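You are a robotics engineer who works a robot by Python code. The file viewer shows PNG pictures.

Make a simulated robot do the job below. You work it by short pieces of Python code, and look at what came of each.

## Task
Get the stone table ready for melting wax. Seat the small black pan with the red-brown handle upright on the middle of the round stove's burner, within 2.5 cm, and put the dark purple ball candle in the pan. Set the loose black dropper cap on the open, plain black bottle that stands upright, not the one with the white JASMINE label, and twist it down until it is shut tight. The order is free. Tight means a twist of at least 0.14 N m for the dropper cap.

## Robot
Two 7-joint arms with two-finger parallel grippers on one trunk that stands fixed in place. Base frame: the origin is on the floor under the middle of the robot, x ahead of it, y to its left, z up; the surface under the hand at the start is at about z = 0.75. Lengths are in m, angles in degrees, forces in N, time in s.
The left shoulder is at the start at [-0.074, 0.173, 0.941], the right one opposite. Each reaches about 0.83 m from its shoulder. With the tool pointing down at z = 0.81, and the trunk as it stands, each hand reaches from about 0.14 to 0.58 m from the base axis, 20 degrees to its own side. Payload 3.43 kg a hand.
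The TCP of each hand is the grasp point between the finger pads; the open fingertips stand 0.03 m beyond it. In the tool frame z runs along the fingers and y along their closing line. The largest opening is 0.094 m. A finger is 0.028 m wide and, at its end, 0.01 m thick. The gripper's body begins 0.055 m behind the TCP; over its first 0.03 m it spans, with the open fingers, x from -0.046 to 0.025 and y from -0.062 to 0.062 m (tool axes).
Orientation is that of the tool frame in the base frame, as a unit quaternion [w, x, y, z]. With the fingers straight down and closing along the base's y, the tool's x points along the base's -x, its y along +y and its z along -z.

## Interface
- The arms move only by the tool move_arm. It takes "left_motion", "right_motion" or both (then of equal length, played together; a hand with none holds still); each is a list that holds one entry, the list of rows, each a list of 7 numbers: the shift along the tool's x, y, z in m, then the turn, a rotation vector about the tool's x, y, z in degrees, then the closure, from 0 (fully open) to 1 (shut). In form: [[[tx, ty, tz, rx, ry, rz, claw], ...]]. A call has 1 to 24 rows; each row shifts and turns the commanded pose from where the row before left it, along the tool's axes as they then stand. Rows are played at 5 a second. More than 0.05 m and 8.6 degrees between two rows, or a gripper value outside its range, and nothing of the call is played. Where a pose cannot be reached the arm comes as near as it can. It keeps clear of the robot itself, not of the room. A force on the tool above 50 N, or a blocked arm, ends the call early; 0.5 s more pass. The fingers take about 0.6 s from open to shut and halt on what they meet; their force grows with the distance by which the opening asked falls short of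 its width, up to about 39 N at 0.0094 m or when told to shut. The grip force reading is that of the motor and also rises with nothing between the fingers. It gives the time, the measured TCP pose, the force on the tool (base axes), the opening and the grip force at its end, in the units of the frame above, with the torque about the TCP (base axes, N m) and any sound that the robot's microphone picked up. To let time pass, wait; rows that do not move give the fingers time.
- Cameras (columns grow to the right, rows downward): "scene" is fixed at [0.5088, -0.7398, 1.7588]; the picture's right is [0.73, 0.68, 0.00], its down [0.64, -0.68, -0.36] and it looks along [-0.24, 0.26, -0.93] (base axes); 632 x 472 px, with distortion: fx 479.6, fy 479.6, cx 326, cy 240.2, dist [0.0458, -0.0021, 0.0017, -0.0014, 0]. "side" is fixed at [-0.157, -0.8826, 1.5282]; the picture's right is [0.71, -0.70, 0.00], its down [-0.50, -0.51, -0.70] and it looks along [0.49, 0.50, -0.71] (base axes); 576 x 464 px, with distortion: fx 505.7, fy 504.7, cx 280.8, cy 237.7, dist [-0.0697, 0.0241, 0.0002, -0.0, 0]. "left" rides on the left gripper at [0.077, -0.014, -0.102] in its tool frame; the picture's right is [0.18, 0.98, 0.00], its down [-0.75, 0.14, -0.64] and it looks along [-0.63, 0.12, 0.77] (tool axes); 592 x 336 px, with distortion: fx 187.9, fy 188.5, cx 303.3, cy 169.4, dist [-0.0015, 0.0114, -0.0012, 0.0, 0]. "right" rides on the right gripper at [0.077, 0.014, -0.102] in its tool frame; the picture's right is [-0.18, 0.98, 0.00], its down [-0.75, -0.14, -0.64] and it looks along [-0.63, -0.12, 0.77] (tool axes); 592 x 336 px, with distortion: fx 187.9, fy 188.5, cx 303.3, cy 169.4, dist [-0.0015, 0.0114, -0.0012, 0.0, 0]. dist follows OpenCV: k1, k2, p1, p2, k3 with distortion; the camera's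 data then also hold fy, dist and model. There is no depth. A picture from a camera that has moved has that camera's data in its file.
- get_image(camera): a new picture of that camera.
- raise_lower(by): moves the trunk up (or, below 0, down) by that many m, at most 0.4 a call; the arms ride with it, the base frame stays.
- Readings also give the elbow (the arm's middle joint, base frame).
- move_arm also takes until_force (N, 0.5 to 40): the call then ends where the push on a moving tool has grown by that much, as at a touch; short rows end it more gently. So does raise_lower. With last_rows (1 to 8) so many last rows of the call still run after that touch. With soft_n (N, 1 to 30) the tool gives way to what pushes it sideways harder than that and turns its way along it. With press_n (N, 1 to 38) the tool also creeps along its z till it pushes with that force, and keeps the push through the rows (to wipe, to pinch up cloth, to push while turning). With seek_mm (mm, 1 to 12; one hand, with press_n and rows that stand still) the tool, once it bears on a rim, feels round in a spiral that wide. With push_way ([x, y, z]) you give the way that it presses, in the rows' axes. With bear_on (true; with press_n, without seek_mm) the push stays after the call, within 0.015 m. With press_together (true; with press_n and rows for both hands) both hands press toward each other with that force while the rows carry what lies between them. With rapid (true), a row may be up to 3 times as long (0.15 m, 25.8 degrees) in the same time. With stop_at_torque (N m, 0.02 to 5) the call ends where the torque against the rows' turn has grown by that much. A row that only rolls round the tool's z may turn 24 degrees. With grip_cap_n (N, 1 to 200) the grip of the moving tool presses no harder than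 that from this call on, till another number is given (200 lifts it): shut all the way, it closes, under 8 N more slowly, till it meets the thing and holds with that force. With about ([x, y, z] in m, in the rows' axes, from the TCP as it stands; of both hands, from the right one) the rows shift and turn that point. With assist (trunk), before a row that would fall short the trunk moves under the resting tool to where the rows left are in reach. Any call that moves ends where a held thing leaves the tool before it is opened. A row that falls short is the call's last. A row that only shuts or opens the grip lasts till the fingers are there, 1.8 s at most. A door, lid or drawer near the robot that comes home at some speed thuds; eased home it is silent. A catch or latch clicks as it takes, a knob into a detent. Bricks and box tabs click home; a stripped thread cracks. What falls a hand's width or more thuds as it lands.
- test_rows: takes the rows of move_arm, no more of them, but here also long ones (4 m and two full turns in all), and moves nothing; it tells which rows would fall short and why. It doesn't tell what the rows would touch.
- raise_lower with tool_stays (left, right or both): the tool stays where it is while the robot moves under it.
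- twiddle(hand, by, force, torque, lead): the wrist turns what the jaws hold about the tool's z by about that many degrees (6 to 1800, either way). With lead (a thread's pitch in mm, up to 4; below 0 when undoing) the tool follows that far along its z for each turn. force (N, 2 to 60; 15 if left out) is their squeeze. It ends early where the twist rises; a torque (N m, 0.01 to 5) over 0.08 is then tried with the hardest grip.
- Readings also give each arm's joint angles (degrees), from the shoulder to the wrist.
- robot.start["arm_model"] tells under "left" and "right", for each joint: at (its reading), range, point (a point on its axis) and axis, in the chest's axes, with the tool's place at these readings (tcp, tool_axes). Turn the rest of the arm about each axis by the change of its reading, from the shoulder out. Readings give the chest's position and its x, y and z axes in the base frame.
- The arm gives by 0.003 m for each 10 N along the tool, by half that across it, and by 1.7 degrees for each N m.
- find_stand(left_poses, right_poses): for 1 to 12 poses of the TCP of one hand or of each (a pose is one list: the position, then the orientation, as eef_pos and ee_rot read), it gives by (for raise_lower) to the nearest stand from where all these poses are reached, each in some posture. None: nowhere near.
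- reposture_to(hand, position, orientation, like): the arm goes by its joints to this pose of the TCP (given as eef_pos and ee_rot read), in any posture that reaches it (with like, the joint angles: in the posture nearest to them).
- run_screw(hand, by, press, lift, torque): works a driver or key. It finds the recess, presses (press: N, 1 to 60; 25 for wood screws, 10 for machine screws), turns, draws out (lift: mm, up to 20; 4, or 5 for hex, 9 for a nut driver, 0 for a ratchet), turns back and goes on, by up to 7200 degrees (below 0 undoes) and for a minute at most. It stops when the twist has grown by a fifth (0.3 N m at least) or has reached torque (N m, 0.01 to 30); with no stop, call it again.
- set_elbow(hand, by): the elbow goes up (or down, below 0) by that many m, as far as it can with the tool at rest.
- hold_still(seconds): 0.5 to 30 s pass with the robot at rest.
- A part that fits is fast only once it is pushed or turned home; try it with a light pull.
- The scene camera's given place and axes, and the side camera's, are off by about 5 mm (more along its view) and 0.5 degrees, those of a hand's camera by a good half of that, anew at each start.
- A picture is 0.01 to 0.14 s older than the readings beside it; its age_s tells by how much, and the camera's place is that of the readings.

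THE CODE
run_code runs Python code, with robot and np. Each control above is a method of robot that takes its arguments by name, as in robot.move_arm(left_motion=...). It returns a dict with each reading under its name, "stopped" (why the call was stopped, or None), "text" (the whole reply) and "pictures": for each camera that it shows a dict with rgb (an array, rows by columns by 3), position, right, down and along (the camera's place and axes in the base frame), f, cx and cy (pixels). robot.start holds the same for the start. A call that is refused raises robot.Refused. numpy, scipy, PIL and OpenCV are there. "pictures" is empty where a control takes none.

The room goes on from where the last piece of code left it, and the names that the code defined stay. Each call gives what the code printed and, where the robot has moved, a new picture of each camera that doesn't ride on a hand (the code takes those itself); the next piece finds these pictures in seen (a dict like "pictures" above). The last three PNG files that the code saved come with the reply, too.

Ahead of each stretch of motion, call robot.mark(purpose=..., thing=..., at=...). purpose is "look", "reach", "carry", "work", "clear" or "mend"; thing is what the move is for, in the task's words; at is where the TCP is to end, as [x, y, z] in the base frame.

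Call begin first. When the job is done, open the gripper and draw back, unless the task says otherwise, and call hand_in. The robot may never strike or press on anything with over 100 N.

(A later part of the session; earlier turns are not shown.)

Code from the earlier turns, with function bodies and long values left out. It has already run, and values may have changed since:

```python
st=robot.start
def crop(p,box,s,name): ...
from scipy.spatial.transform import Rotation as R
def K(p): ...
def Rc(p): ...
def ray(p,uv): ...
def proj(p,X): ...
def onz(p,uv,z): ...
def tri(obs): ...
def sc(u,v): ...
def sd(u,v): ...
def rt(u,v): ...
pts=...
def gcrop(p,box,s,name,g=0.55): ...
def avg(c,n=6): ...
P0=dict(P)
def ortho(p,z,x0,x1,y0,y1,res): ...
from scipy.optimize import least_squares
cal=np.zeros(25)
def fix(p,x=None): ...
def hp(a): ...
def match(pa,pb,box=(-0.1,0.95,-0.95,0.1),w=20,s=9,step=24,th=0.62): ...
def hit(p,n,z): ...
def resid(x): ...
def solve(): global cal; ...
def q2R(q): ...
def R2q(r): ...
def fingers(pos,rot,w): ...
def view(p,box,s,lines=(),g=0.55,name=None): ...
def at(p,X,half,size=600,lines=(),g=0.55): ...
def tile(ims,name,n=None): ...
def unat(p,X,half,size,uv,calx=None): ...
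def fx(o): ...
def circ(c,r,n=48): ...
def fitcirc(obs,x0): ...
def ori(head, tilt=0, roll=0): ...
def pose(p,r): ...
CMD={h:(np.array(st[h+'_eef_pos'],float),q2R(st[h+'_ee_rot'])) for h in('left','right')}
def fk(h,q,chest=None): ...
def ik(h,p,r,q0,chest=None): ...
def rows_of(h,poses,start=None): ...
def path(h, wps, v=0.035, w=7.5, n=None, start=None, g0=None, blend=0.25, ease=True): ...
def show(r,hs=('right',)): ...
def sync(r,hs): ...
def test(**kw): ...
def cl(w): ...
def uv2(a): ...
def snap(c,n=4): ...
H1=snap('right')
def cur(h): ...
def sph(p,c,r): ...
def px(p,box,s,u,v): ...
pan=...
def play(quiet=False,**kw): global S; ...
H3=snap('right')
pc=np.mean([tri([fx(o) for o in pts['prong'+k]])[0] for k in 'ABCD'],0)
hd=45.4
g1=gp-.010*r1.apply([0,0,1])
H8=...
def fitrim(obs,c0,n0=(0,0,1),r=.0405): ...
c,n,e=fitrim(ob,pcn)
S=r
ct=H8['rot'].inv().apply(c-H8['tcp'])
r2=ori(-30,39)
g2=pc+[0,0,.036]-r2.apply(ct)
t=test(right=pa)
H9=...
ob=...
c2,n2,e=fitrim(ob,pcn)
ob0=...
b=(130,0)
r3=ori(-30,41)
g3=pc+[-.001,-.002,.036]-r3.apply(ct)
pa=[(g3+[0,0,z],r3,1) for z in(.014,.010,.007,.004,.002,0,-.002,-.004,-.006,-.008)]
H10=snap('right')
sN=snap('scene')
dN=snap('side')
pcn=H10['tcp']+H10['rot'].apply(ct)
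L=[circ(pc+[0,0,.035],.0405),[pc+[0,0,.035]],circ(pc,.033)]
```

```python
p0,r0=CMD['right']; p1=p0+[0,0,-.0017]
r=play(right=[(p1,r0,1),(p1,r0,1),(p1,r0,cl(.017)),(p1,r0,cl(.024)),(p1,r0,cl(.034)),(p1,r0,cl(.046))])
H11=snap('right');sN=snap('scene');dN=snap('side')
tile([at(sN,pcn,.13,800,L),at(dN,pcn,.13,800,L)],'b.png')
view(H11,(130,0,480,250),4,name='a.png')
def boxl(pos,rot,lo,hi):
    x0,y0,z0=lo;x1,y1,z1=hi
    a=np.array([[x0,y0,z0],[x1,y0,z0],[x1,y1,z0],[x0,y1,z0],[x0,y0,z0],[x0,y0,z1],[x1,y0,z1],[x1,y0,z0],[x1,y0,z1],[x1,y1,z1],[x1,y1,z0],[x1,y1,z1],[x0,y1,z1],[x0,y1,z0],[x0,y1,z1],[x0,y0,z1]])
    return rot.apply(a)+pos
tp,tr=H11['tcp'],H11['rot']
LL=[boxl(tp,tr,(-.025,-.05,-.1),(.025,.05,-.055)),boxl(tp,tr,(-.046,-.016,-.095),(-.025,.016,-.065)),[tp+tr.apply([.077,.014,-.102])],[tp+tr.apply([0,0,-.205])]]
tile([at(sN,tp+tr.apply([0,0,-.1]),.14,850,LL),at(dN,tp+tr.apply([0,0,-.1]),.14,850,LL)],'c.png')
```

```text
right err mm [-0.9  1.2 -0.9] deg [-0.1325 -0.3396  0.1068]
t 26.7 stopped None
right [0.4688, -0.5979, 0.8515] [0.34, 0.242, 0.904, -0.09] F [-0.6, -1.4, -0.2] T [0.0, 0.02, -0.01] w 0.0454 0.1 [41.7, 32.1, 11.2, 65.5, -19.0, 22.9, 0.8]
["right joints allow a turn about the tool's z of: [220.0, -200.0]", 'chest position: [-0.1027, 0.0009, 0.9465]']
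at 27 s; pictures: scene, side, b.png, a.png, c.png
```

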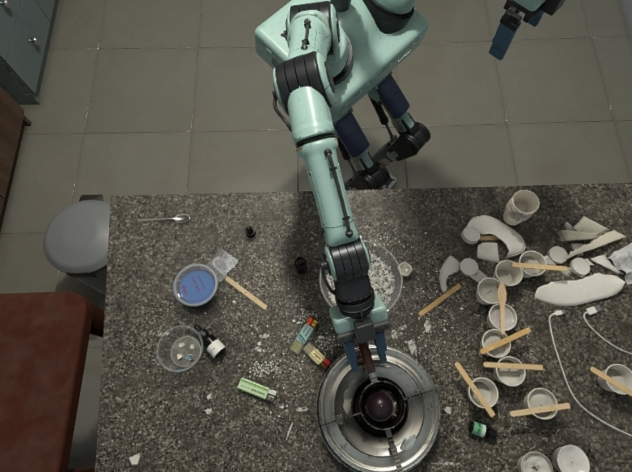

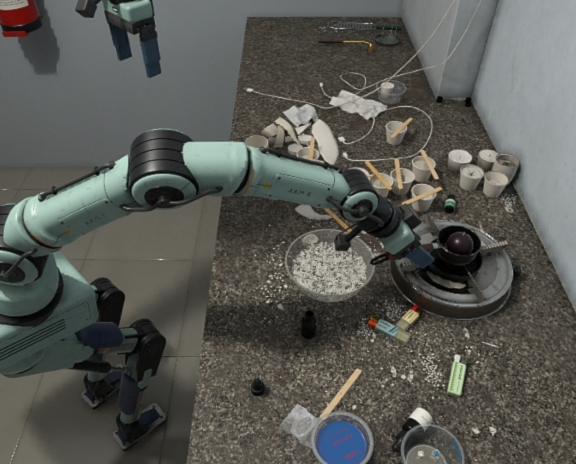

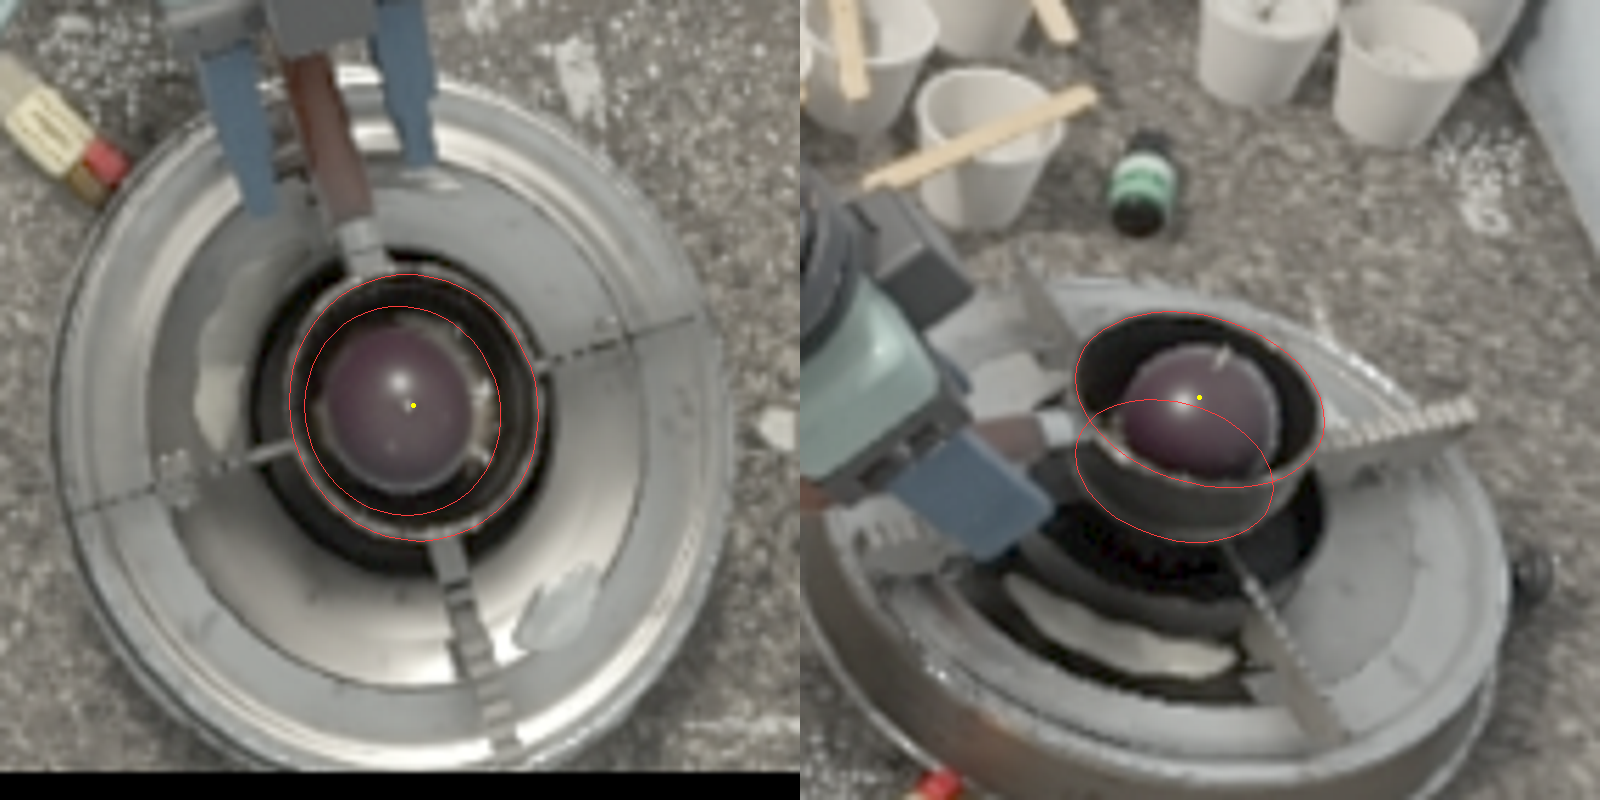

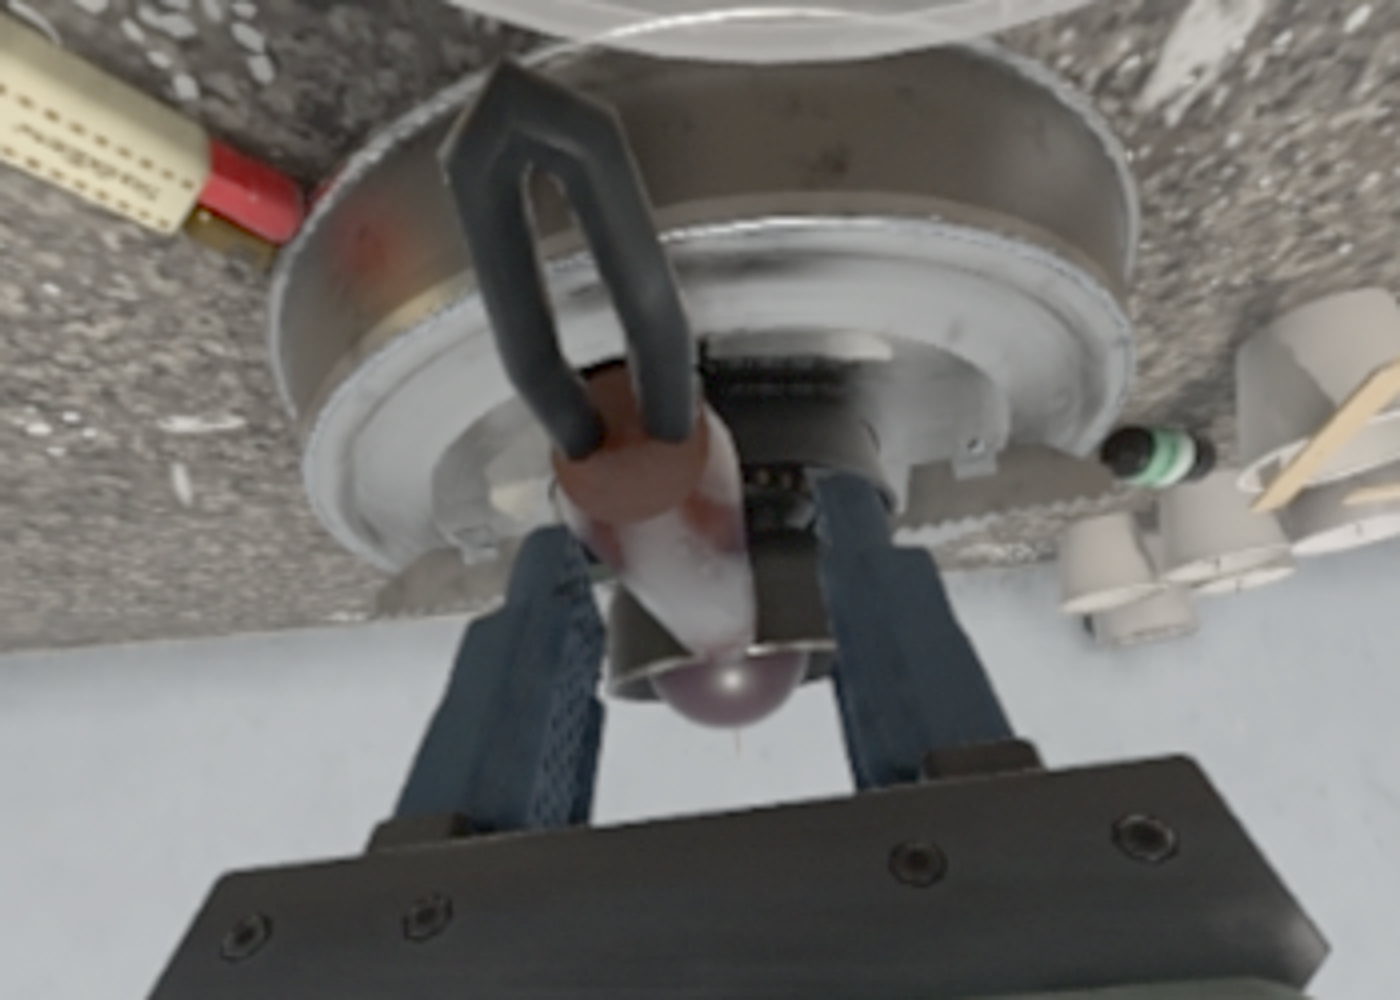

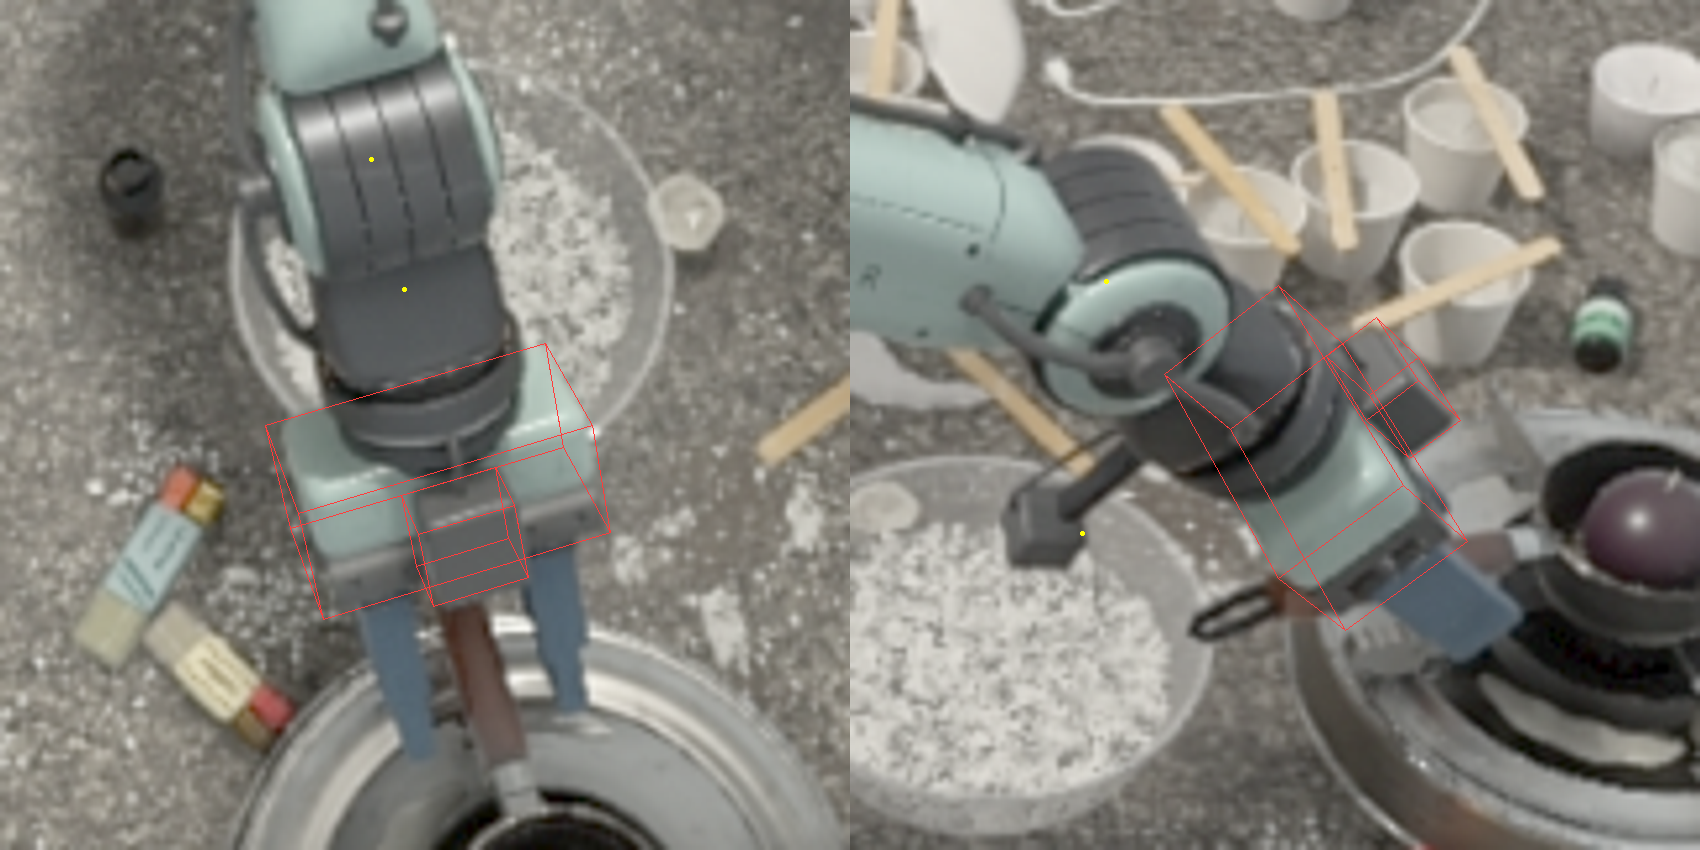

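```python
bt=tri([fx(o) for o in pts['bottle top']])[0]; ctop=tri([fx(o) for o in pts['cap top']])[0]; print(bt,ctop)
zt=.7492
def botl(b,top=.808): return [circ([b[0],b[1],z],r_) for z,r_ in[(zt,.0132),(top-.018,.0132),(top,.0085)]]
def capl(b,z0=zt): return [circ([b[0],b[1],z0+z],r_) for z,r_ in[(0,.011),(.011,.011),(.028,.004)]]
tile([at(P0[c],bt-[0,0,.03],.045,560,botl(bt)) for c in('scene','side','right')]+[at(P0[c],ctop-[0,0,.015],.03,560,capl(ctop)) for c in('scene','side')],'a.png',3)
def lpose(head,tilt,zc=.770,s=.02,b=None):
    b=bt if b is None else b
    r=ori(head,tilt,180); return np.r_[b[:2],zc]-s*r.apply([0,0,1]),r
for head in(-45,-52,-60,-67):
    for tilt in(66,71,76):
        print(head,tilt,robot.find_stand(left_poses=[pose(*lpose(head,tilt))],right_poses=[pose(np.r_[bt[:2],.83],ori(60))])['text'],robot.find_stand(left_poses=[pose(*lpose(head,tilt))])['text'])
```

```text
[ 0.2441 -0.545   0.8073] [ 0.1011 -0.5639  0.78  ]
-45 66 by: None by: None
-45 71 by: None by: None
-45 76 by: -0.1 by: -0.1
-52 66 by: -0.1 by: -0.1
-52 71 by: 0.0 by: -0.1
-52 76 by: 0.0 by: -0.1
-60 66 by: 0.0 by: 0.0
-60 71 by: 0.0 by: -0.1
-60 76 by: 0.0 by: -0.1
-67 66 by: 0.0 by: 0.0
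-67 71 by: 0.0 by: -0.1
-67 76 by: 0.0 by: -0.1
at 27 s; pictures: scene, side, a.png
```

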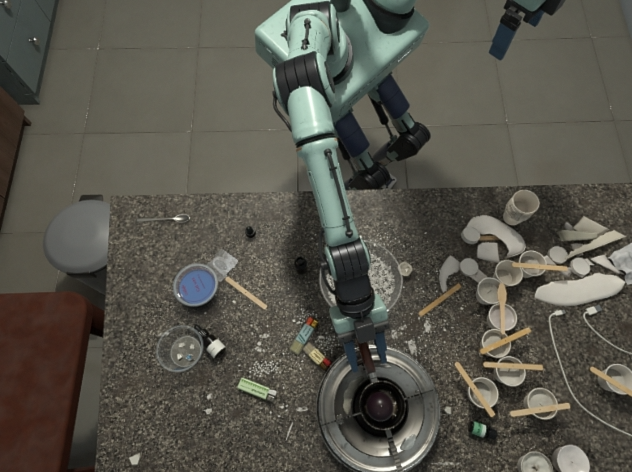

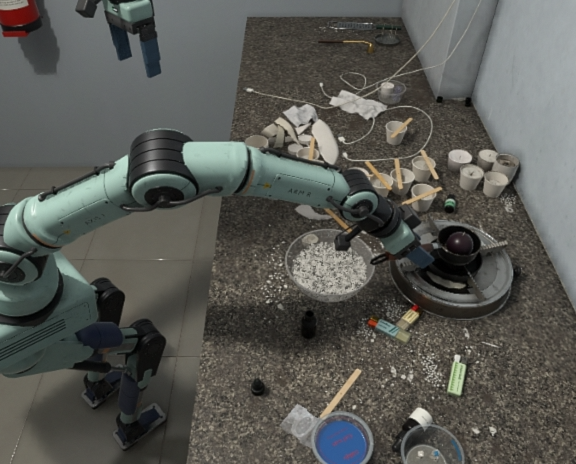

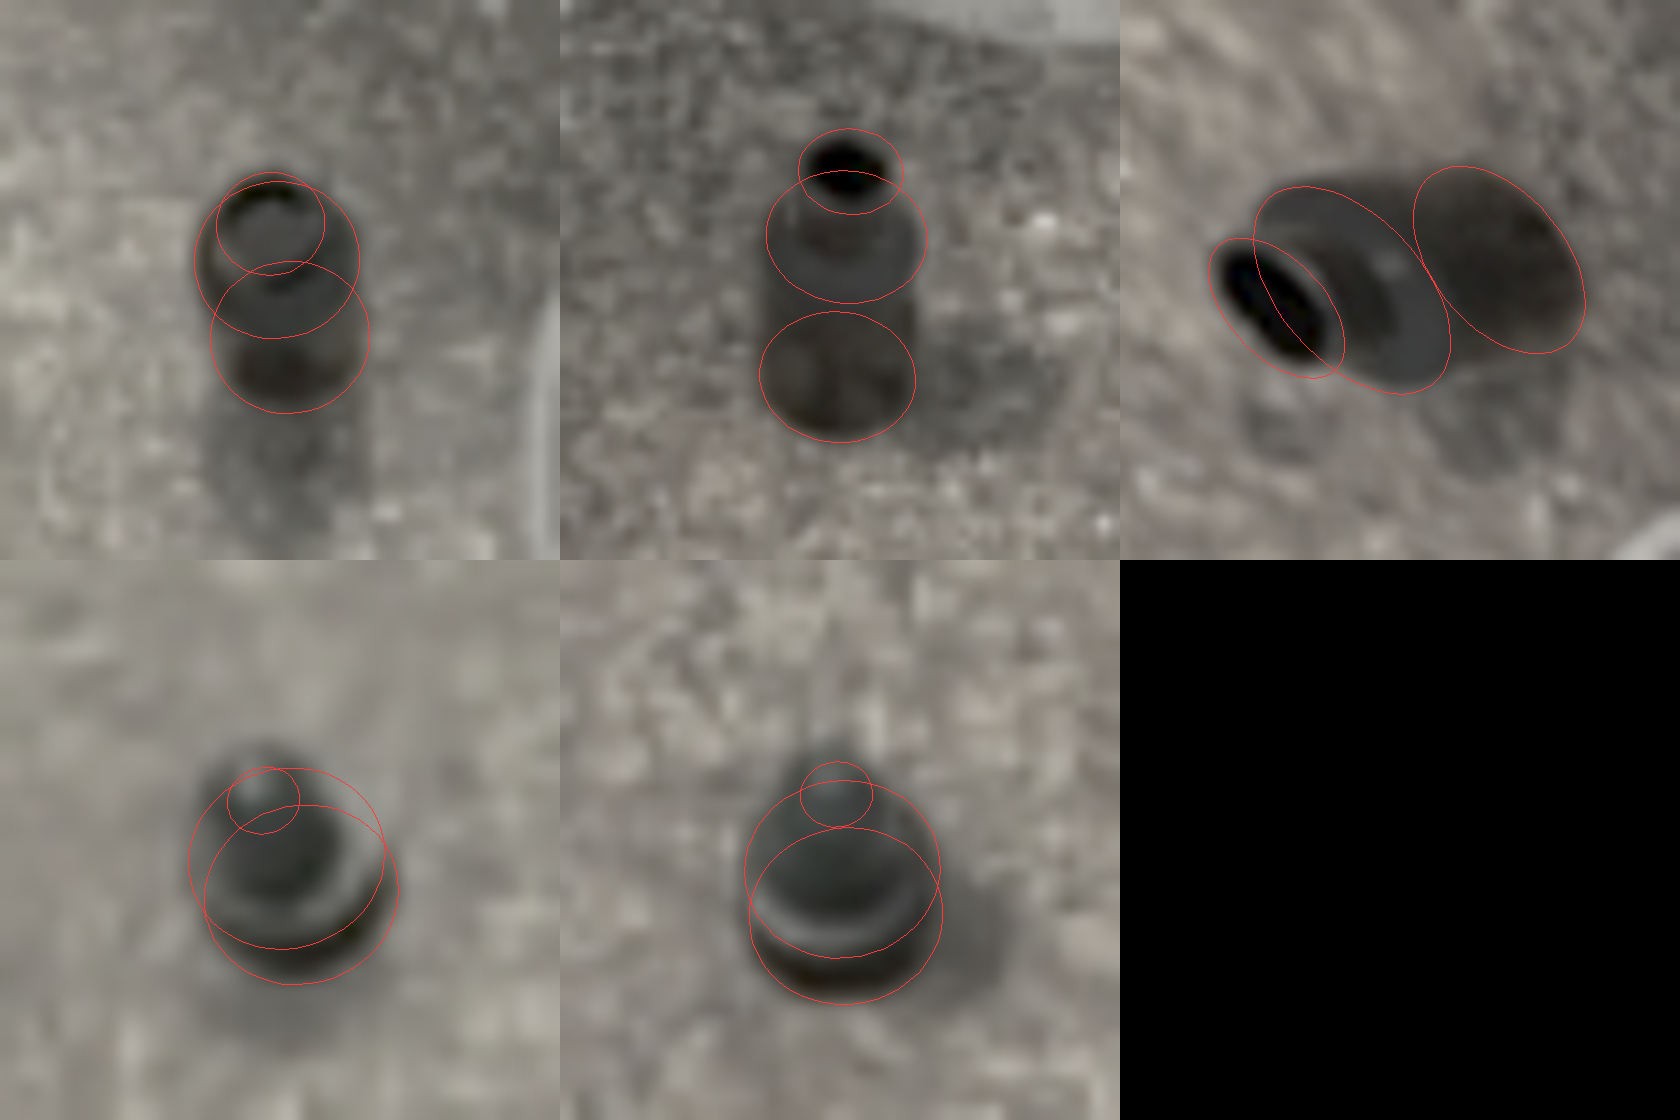

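```python
capc=np.array([.1008,-.5635,zt])
def lpath(head,tilt,sg,n=20,back=.07,up=.03):
    pe,re=lpose(head,tilt); pre=pe-back*uv2(head)+[0,0,up]; p0,r0=CMD['left']; out=[]
    for k in range(1,n+1):
        u=k/n
        out.append((p0+(pre-p0)*u,ori(head*u,tilt*u,sg*180*u),0.5))
    out+=[(pe*.5+pre*.5,re,.5),(pe,re,.5)]
    return out
for head in(-52,-60):
  for sg in(1,-1):
    lp=lpath(head,71,sg)
    p0,r0=CMD['right']
    rp_=[(p0+[-.03,.02,.07],r0,.5),(capc+[0,0,.1],ori(0),.5)]+[(np.r_[bt[:2],.89],ori(60),.5)]*22
    lp=[(*CMD['left'],0)]*2+lp
    print(head,sg); test(left=lp,right=rp_)
    q=np.array(S['left_joint angles'])
    for k,(p,r_,g_) in enumerate(lp):
        q,e=ik('left',p,r_,q)
        if k%5==3: print(k,q.round(0),round(e,2),fk('left',q)[0][3])
print(np.degrees((CMD['left'][1].inv()*lpose(-60,71)[1]).as_rotvec()))
```

```text
-52 1
every row is in reach
3 [-48.  21.   7.  77. -28.  88.  31.] 0.0 [0.0764 0.1662 1.2289]
8 [-53.  28.  15.  93. -48.  64.   1.] 0.0 [0.0814 0.1269 1.2224]
13 [-60.  41.  13.  99. -80.  47. -19.] 0.0 [0.0876 0.0511 1.1945]
18 [ -68.   61.    5.   92. -121.   41.  -30.] 0.0 [ 0.072  -0.0438  1.1324]
23 [ -70.   91.   -4.   51. -134.   28.  -50.] 0.0 [ 0.0511 -0.1218  0.987 ]
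-52 -1
left hand would fall short: row 14, 15, 16, 17, 18, 19, 20, 21, 22, 23, 24 (row 14: the arm would meet the robot's body; short by 0.013 m and 4.0 degrees; another posture of the arm reaches the last pose; with assist the robot looks for a place from which the rows are in reach)
3 [-52.  21.   2.  77. -26.  87.  66.] 0.0 [0.0714 0.1628 1.2313]
8 [-66.  27.  -4.  93. -39.  59. 121.] 0.0 [0.0545 0.1146 1.2333]
13 [-96.  47. -37.  99. -37.  23. 172.] 0.0 [-0.0287  0.0026  1.2128]
18 [-105.   75.  -49.   92.   23.   -8.  172.] 0.0 [-0.0971 -0.1     1.1126]
23 [-85.  96. -39.  51.  53. -15. 161.] 0.01 [-0.0133 -0.1422  0.9793]
-60 1
every row is in reach
3 [-48.  21.   7.  77. -28.  88.  30.] 0.0 [0.0767 0.1667 1.2288]
8 [-51.  27.  15.  93. -47.  62.  -3.] 0.0 [0.0827 0.132  1.2225]
13 [-57.  40.  14. 100. -81.  43. -24.] 0.0 [0.0937 0.0635 1.1963]
18 [ -62.   59.    8.   95. -131.   36.  -30.] 0.0 [ 0.0963 -0.0245  1.1335]
23 [ -64.   88.    1.   55. -153.   24.  -41.] 0.0 [ 0.0775 -0.1082  0.993 ]
-60 -1
left hand would fall short: row 15, 16, 17, 18, 19, 20, 21, 22, 23, 24 (row 15: the arm would meet the robot's body; short by 0.028 m and 8.0 degrees; another posture of the arm reaches the last pose; with assist the robot looks for a place from which the rows are in reach)
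3 [-52.  21.   2.  77. -26.  87.  65.] 0.0 [0.0718 0.1632 1.2311]
8 [-65.  26.  -3.  93. -38.  58. 118.] 0.0 [0.0563 0.1195 1.2335]
13 [-90.  43. -31. 100. -45.  21. 172.] 0.0 [-0.0057  0.0194  1.2181]
18 [-97.  68. -42.  95.   9. -15. 172.] 0.0 [-0.0539 -0.0846  1.1356]
23 [-75.  90. -22.  55.  21. -19. 168.] 0.0 [ 0.0328 -0.1268  0.9985]
[  72.579    41.8356 -101.8764]
at 27 s; pictures: scene, side
```

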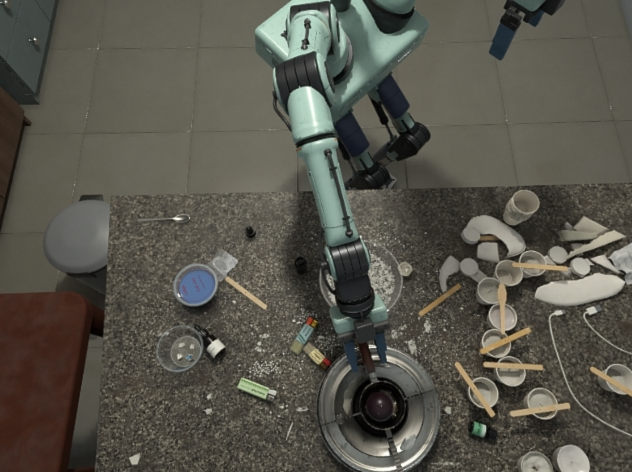

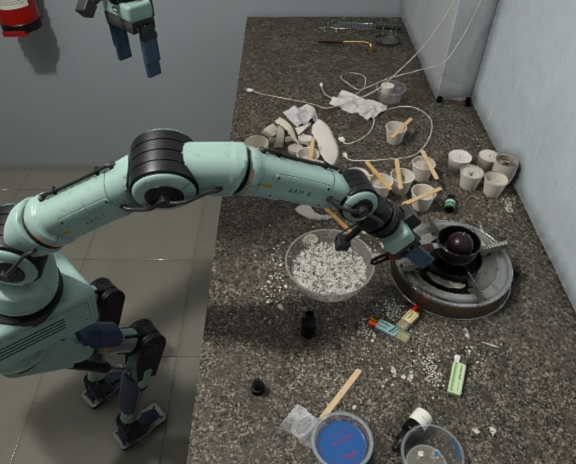

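```python
p0,r0=CMD['right']
for zz,h0 in((.828,110),(.828,90),(.80,110)):
    lp=[(*CMD['left'],0)]*3+lpath(-57,71,1,n=6)
    rp_=[(p0+[-.03,.02,.07],r0,.5),(capc+[0,0,.1],ori(60),.5),(capc+[0,0,.033],ori(60),.8)]+[(np.r_[bt[:2],.89],ori(h0),.8)]*8
    for k in range(13):
        rp_.append((np.r_[bt[:2],zz],ori(h0-27*k),.8)); lp.append(lp[-1])
    print(zz,h0,'rows 12.. heads',[h0-27*k for k in range(13)]); test(left=lp,right=rp_)
q=np.array(S['right_joint angles'])
for k,(p,r_,g_) in enumerate(rp_):
    q,e=ik('right',p,r_,q)
    if k in(2,11,23): print(k,q.round(0),round(e,2))
# hand camera's box from the pictures
tile([at(p,t_+r_.apply([.08,.014,-.11]),.05,600,[boxl(t_,r_,(.068,-.003,-.128),(.104,.033,-.09)),[t_+r_.apply([.077,.014,-.102])]]) for p,t_,r_ in[(dN,tp,tr),(P0['side'],np.array(st['right_eef_pos']),q2R(st['right_ee_rot']))]],'a.png')
```

```text
0.828 110 rows 12.. heads [110, 83, 56, 29, 2, -25, -52, -79, -106, -133, -160, -187, -214]
every row is in reach
0.828 90 rows 12.. heads [90, 63, 36, 9, -18, -45, -72, -99, -126, -153, -180, -207, -234]
every row is in reach
0.8 110 rows 12.. heads [110, 83, 56, 29, 2, -25, -52, -79, -106, -133, -160, -187, -214]
every row is in reach
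2 [  67.   11.    3.  106.    0.   41. -126.] 0.0
11 [  55.   19.   12.   89.  -14.   52. -150.] 0.0
23 [  9.  25. -51.  89.  20.  53. 150.] 0.0
at 27 s; pictures: scene, side, a.png
```

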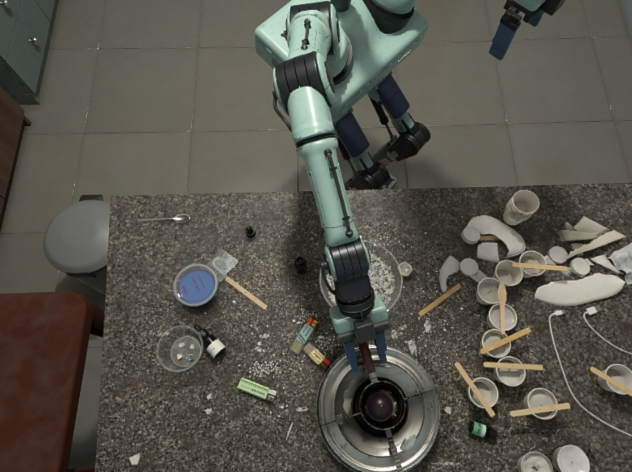

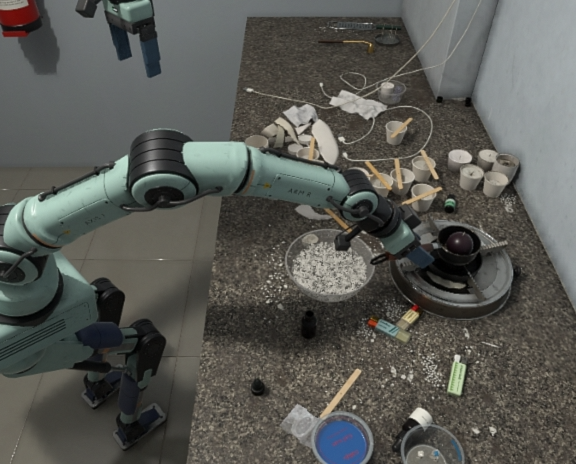

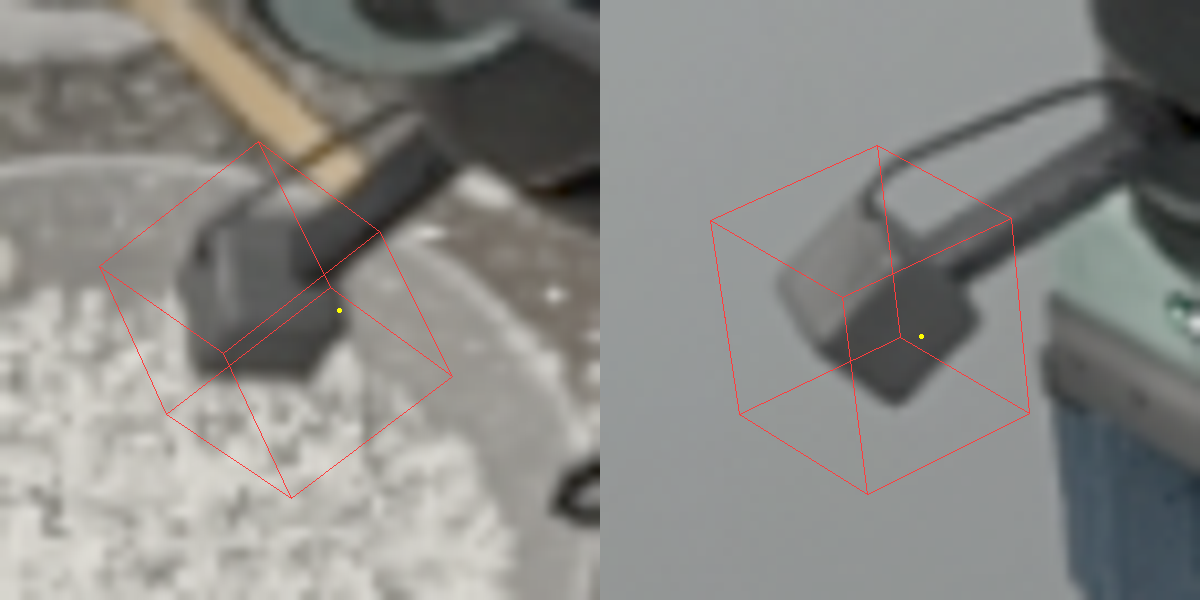

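```python
p0,r0=CMD['right']; rc=ori(70)
robot.mark(purpose='reach',thing='loose black dropper cap',at=[0.101,-0.564,0.782])
pa=path('right',[(p0+[-.016,.009,.062],r0,cl(.046)),(np.array([.27,-.575,.925]),ori(20,15),cl(.046)),(np.r_[capc[:2],.88]+[.012,0,0],ori(64),cl(.046)),(np.r_[capc[:2],.828],rc,cl(.046))],v=.032,w=7.8)
print(len(pa));t=test(right=pa)
if 'every row' in t['text']:
    r=play(right=pa)
    H12=snap('right');sN=snap('scene');dN=snap('side')
    view(H12,(0,0,592,336),2.5,capl(capc)+botl(bt),name='a.png')
    at(H12,capc+[0,0,.015],.035,900,capl(capc)).save('b.png')
```

```text
19
every row is in reach
right err mm [-0.4  2.4 -2.3] deg [ 0.0094 -0.4129 -0.1098]
t 31.0 stopped None
right [0.1004, -0.5611, 0.8257] [0.003, -0.573, 0.82, -0.002] F [-0.7, 0.0, -0.4] T [-0.03, -0.04, 0.02] w 0.0454 0.1 [88.4, 6.4, 26.0, 105.1, -2.9, 46.7, -133.3]
["right joints allow a turn about the tool's z of: [310.0, -40.0]", 'chest position: [-0.1027, 0.0009, 0.9465]']
at 31 s; pictures: scene, side, a.png, b.png
```

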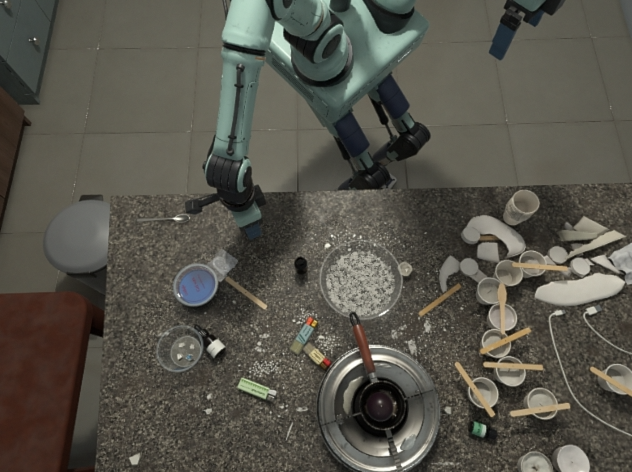

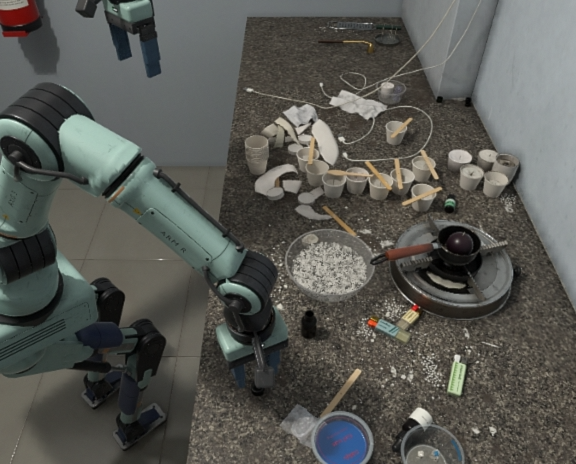

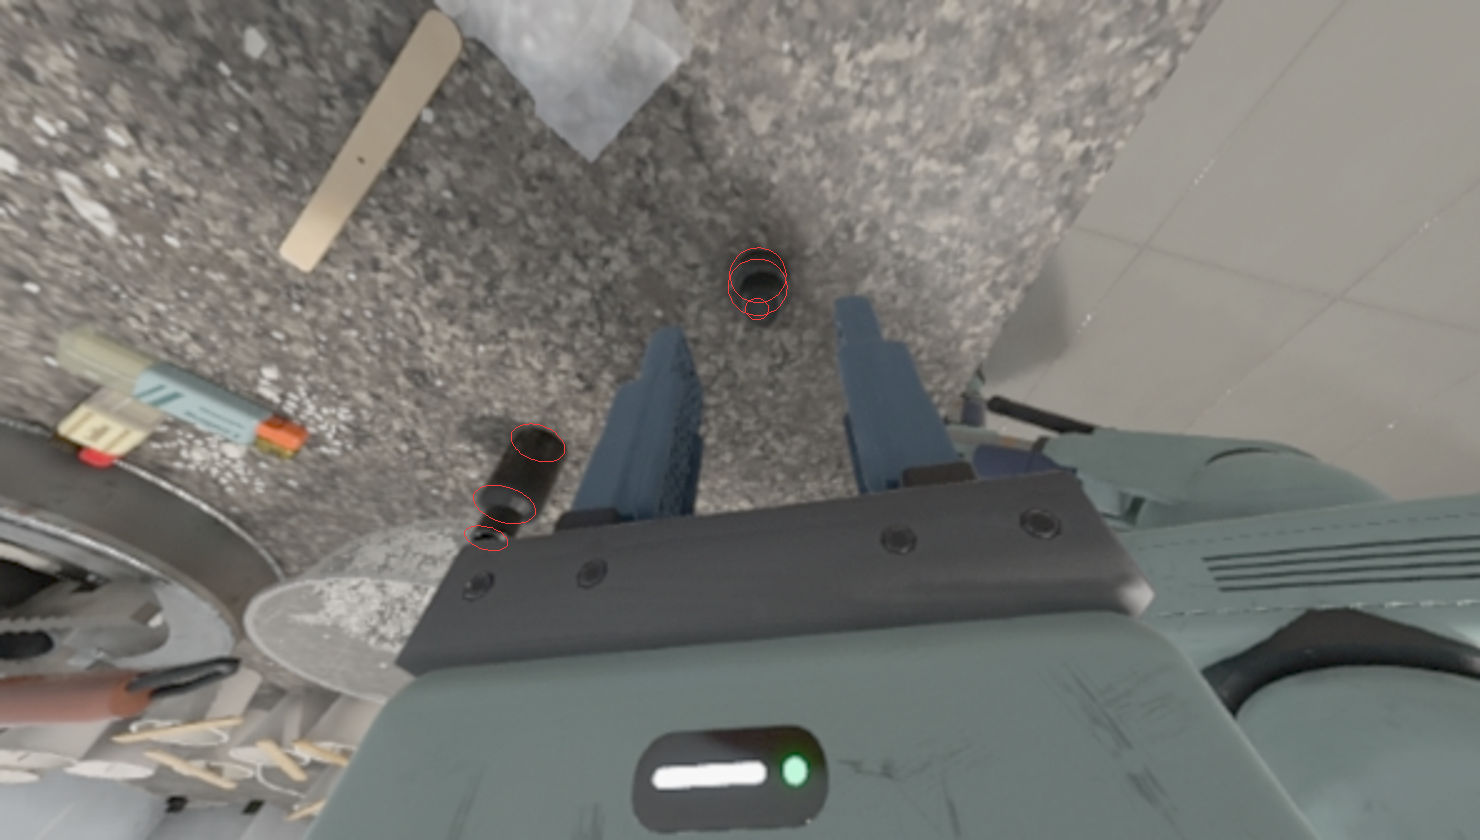

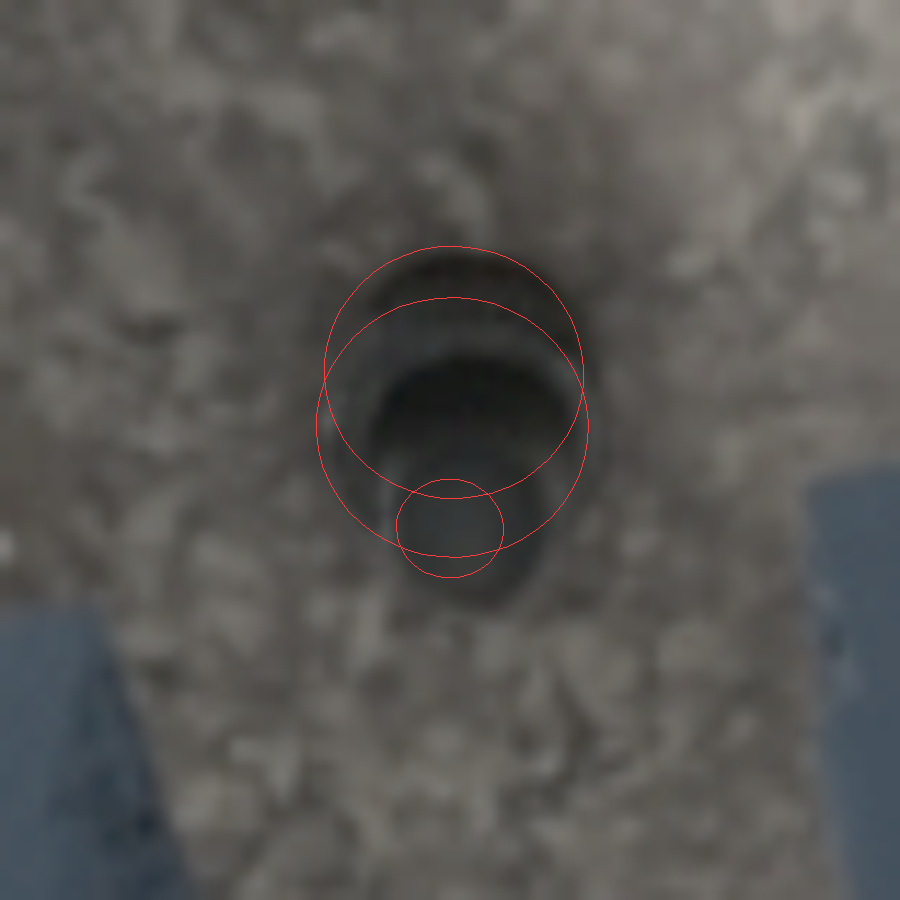

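```python
def local(H,cx_,half=.16,refs=None,th=.55):
    box=(cx_[0]-half,cx_[0]+half,cx_[1]-half,cx_[1]+half)
    ms=[m for m in[match(p,H,box=box,w=14,step=10,th=th) for p in(refs or (P0['scene'],P0['side']))] if m]
    f0=fix(H);M=Rc(f0);tcp=H['tcp']
    def mk(x):
        Rr=R.from_rotvec(x[3:]).as_matrix();q=dict(f0);q['position']=tcp+x[:3]+Rr@(f0['position']-tcp);q['right'],q['down'],q['along']=M@Rr.T;return q
    def f(x):
        q=mk(x);return np.concatenate([(hit(fix(a),na,cal[24])-hit(q,nb,cal[24])).ravel()/.0004 for a,b,na,nb in ms]+[x[3:]/np.radians(.5)])
    s=least_squares(f,np.zeros(6),loss='cauchy',x_scale=.002)
    print('n',sum(len(m[2]) for m in ms),'true-minus-read tcp mm',s.x[:3]*1000,'deg',np.degrees(s.x[3:]),'res',np.median(np.abs(s.fun))*.4)
    return s.x
x12=local(H12,[.13,-.6]);x1=local(H1,[.4,-.3]);x3=local(H3,[.3,-.35])
def prof(p,c,pr,axis=(0,0,1)):
    return [circ([c[0],c[1],c[2]+z],r_) for z,r_ in pr]
CAP=[(0,.0108),(.011,.0108),(.012,.008),(.028,.005)]
zl=zt-x12[2]
e1=onz(fix(H12),unat(H12,capc+[0,0,.015],.035,900,(466,250)),zl); e2=onz(fix(H12),unat(H12,capc+[0,0,.015],.035,900,(468,355)),zl+.0115)
c1=e1+.0108*uv2(60); print(c1,e2+.008*uv2(60))
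def norm(p,lo=0,hi=90):
    q=dict(p);q['rgb']=np.clip((p['rgb'].astype(float)-lo)*255/(hi-lo),0,255).astype(np.uint8);return q
H12=snap('right',10)
tile([at(norm(H12),capc+[0,0,.015],.025,700,prof(H12,c1,CAP)),at(norm(H12),capc+[0,0,.015],.025,700),at(norm(H12,0,150),bt-[0,0,.03],.045,700),at(norm(dN,0,150),capc+[0,0,.02],.04,700,cur('right'))],'a.png',2)
```

```text
n 407 true-minus-read tcp mm [ 0.7557 -1.0878 -0.4156] deg [0.0479 0.1297 0.0255] res 0.07161445268843991
n 126 true-minus-read tcp mm [-0.2066 -0.0822 -0.606 ] deg [-0.0542 -0.1585  0.0209] res 0.15045140336289453
n 103 true-minus-read tcp mm [ 3.0151  0.7642 -0.2443] deg [0.2575 0.4126 0.0036] res 0.16407322345457498
[ 0.0998 -0.5629  0.7496] [ 0.1002 -0.5618  0.7611]
at 31 s; pictures: a.png
```

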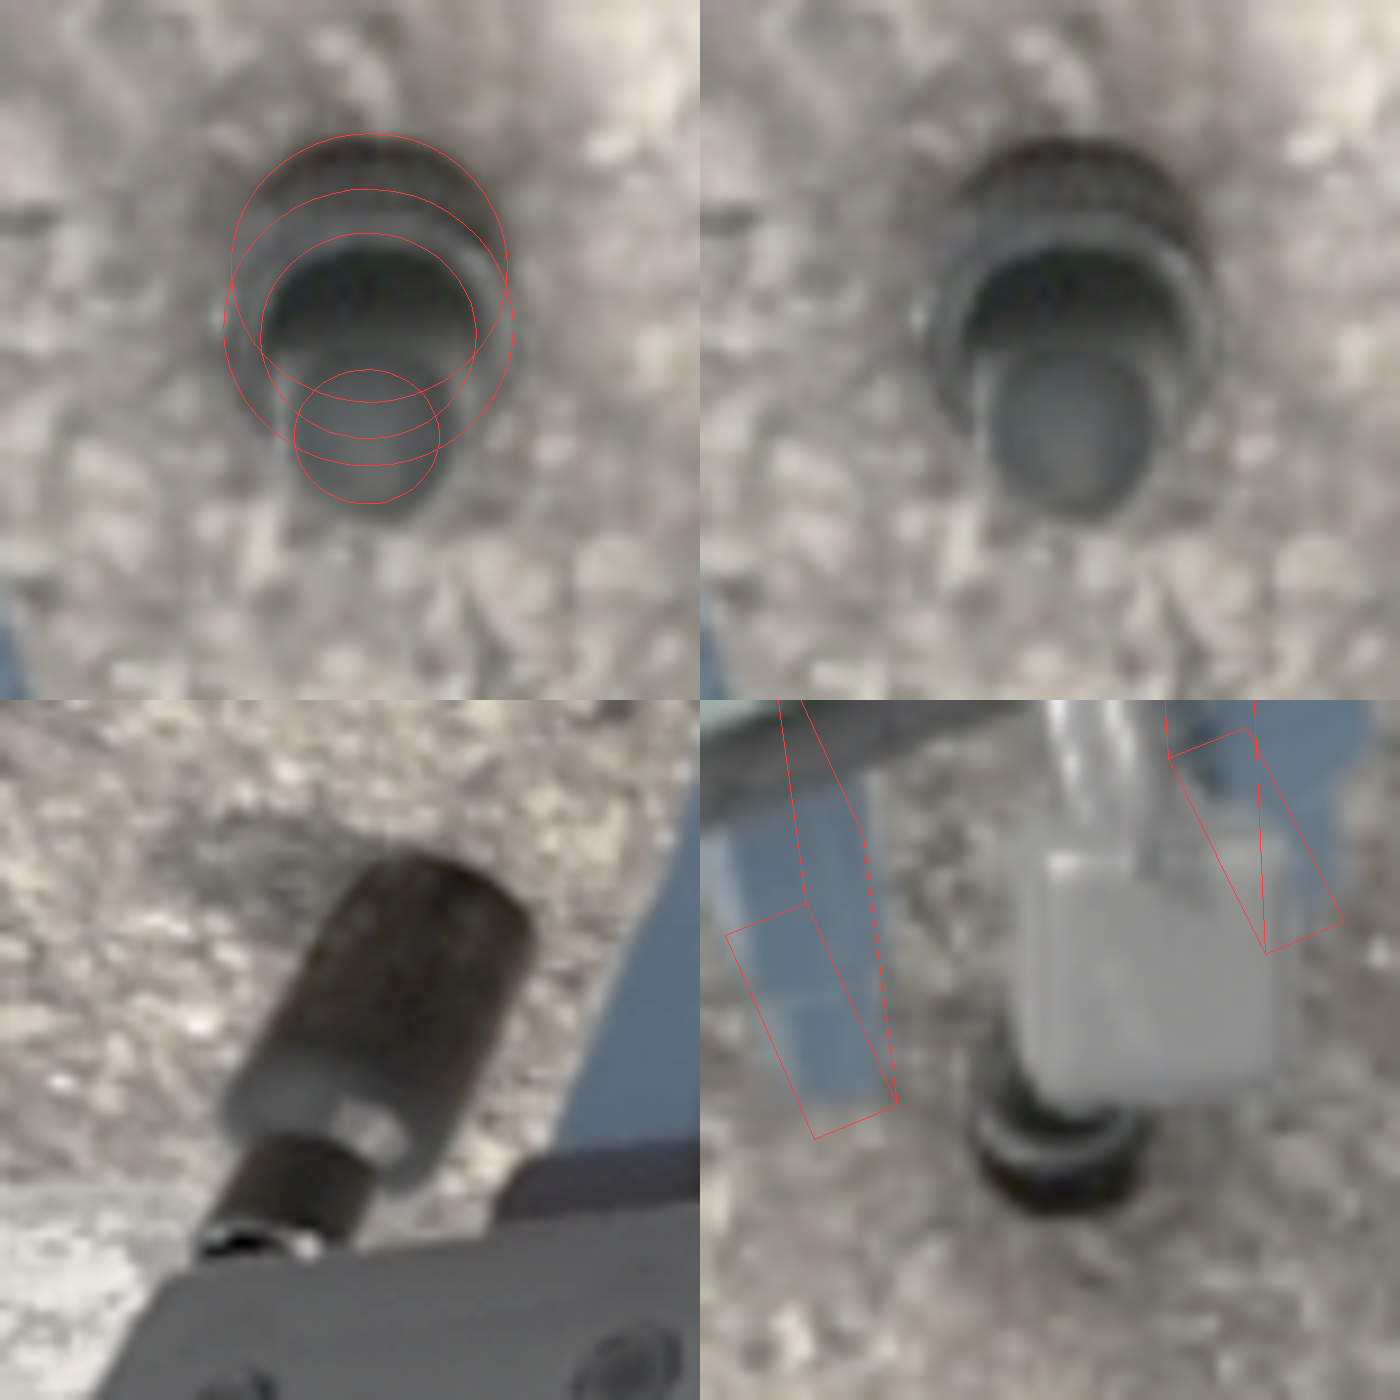

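```python
def camrel(h):
    p=P0[h];r_=q2R(st[h+'_ee_rot']);return r_.inv().apply(p['position']-np.array(st[h+'_eef_pos'])), r_.inv()*R.from_matrix(Rc(p).T)
def tool_of(p):
    t,r_=camrel(p['name']);Rt=R.from_matrix(Rc(p).T)*r_.inv();return p['position']-Rt.apply(t),Rt
print(camrel('right')[0],tool_of(H12)[0],H12['tcp'],np.degrees((tool_of(H12)[1]*rc.inv()).as_rotvec()))
off=np.array([-.0005,.0015,-.0014])
CMD['right']=(CMD['right'][0]+off,R.from_rotvec(np.radians([0,-.3,0]))*CMD['right'][1])
gc=np.array([.0997,-.5625,.7828])
r=play(right=path('right',[(gc,rc,cl(.036))],v=.012)+[(gc,rc,cl(.036))])
H13=snap('right',8)
CAP=[(0,.0108),(.014,.0108),(.015,.008),(.031,.005)]
ca=np.r_[H13['tcp'][:2],zl]
tile([at(norm(H13,0,120),ca+[0,0,.012],.035,800,prof(H13,ca,CAP)+cur('right')),at(norm(H13,0,120),ca+[0,0,.012],.035,800)],'a.png')
```

```text
[ 0.0786  0.0162 -0.1015] [ 0.102  -0.5591  0.8266] [ 0.1004 -0.5611  0.8257] [-0.0126 -0.506  -0.1384]
right err mm [ 1.7  0.4 -0.2] deg [-0.2535 -0.0376 -0.2038]
t 32.5 stopped None
right [0.1014, -0.5621, 0.7826] [-0.001, -0.572, 0.82, -0.002] F [1.0, -0.6, 0.2] T [0.02, 0.0, 0.01] w 0.0371 0.1 [90.4, 12.3, 30.3, 106.4, -10.0, 40.6, -127.2]
["right joints allow a turn about the tool's z of: [320.0, -90.0]", 'chest position: [-0.1047, 0.0003, 0.9452]']
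at 33 s; pictures: scene, side, a.png
```

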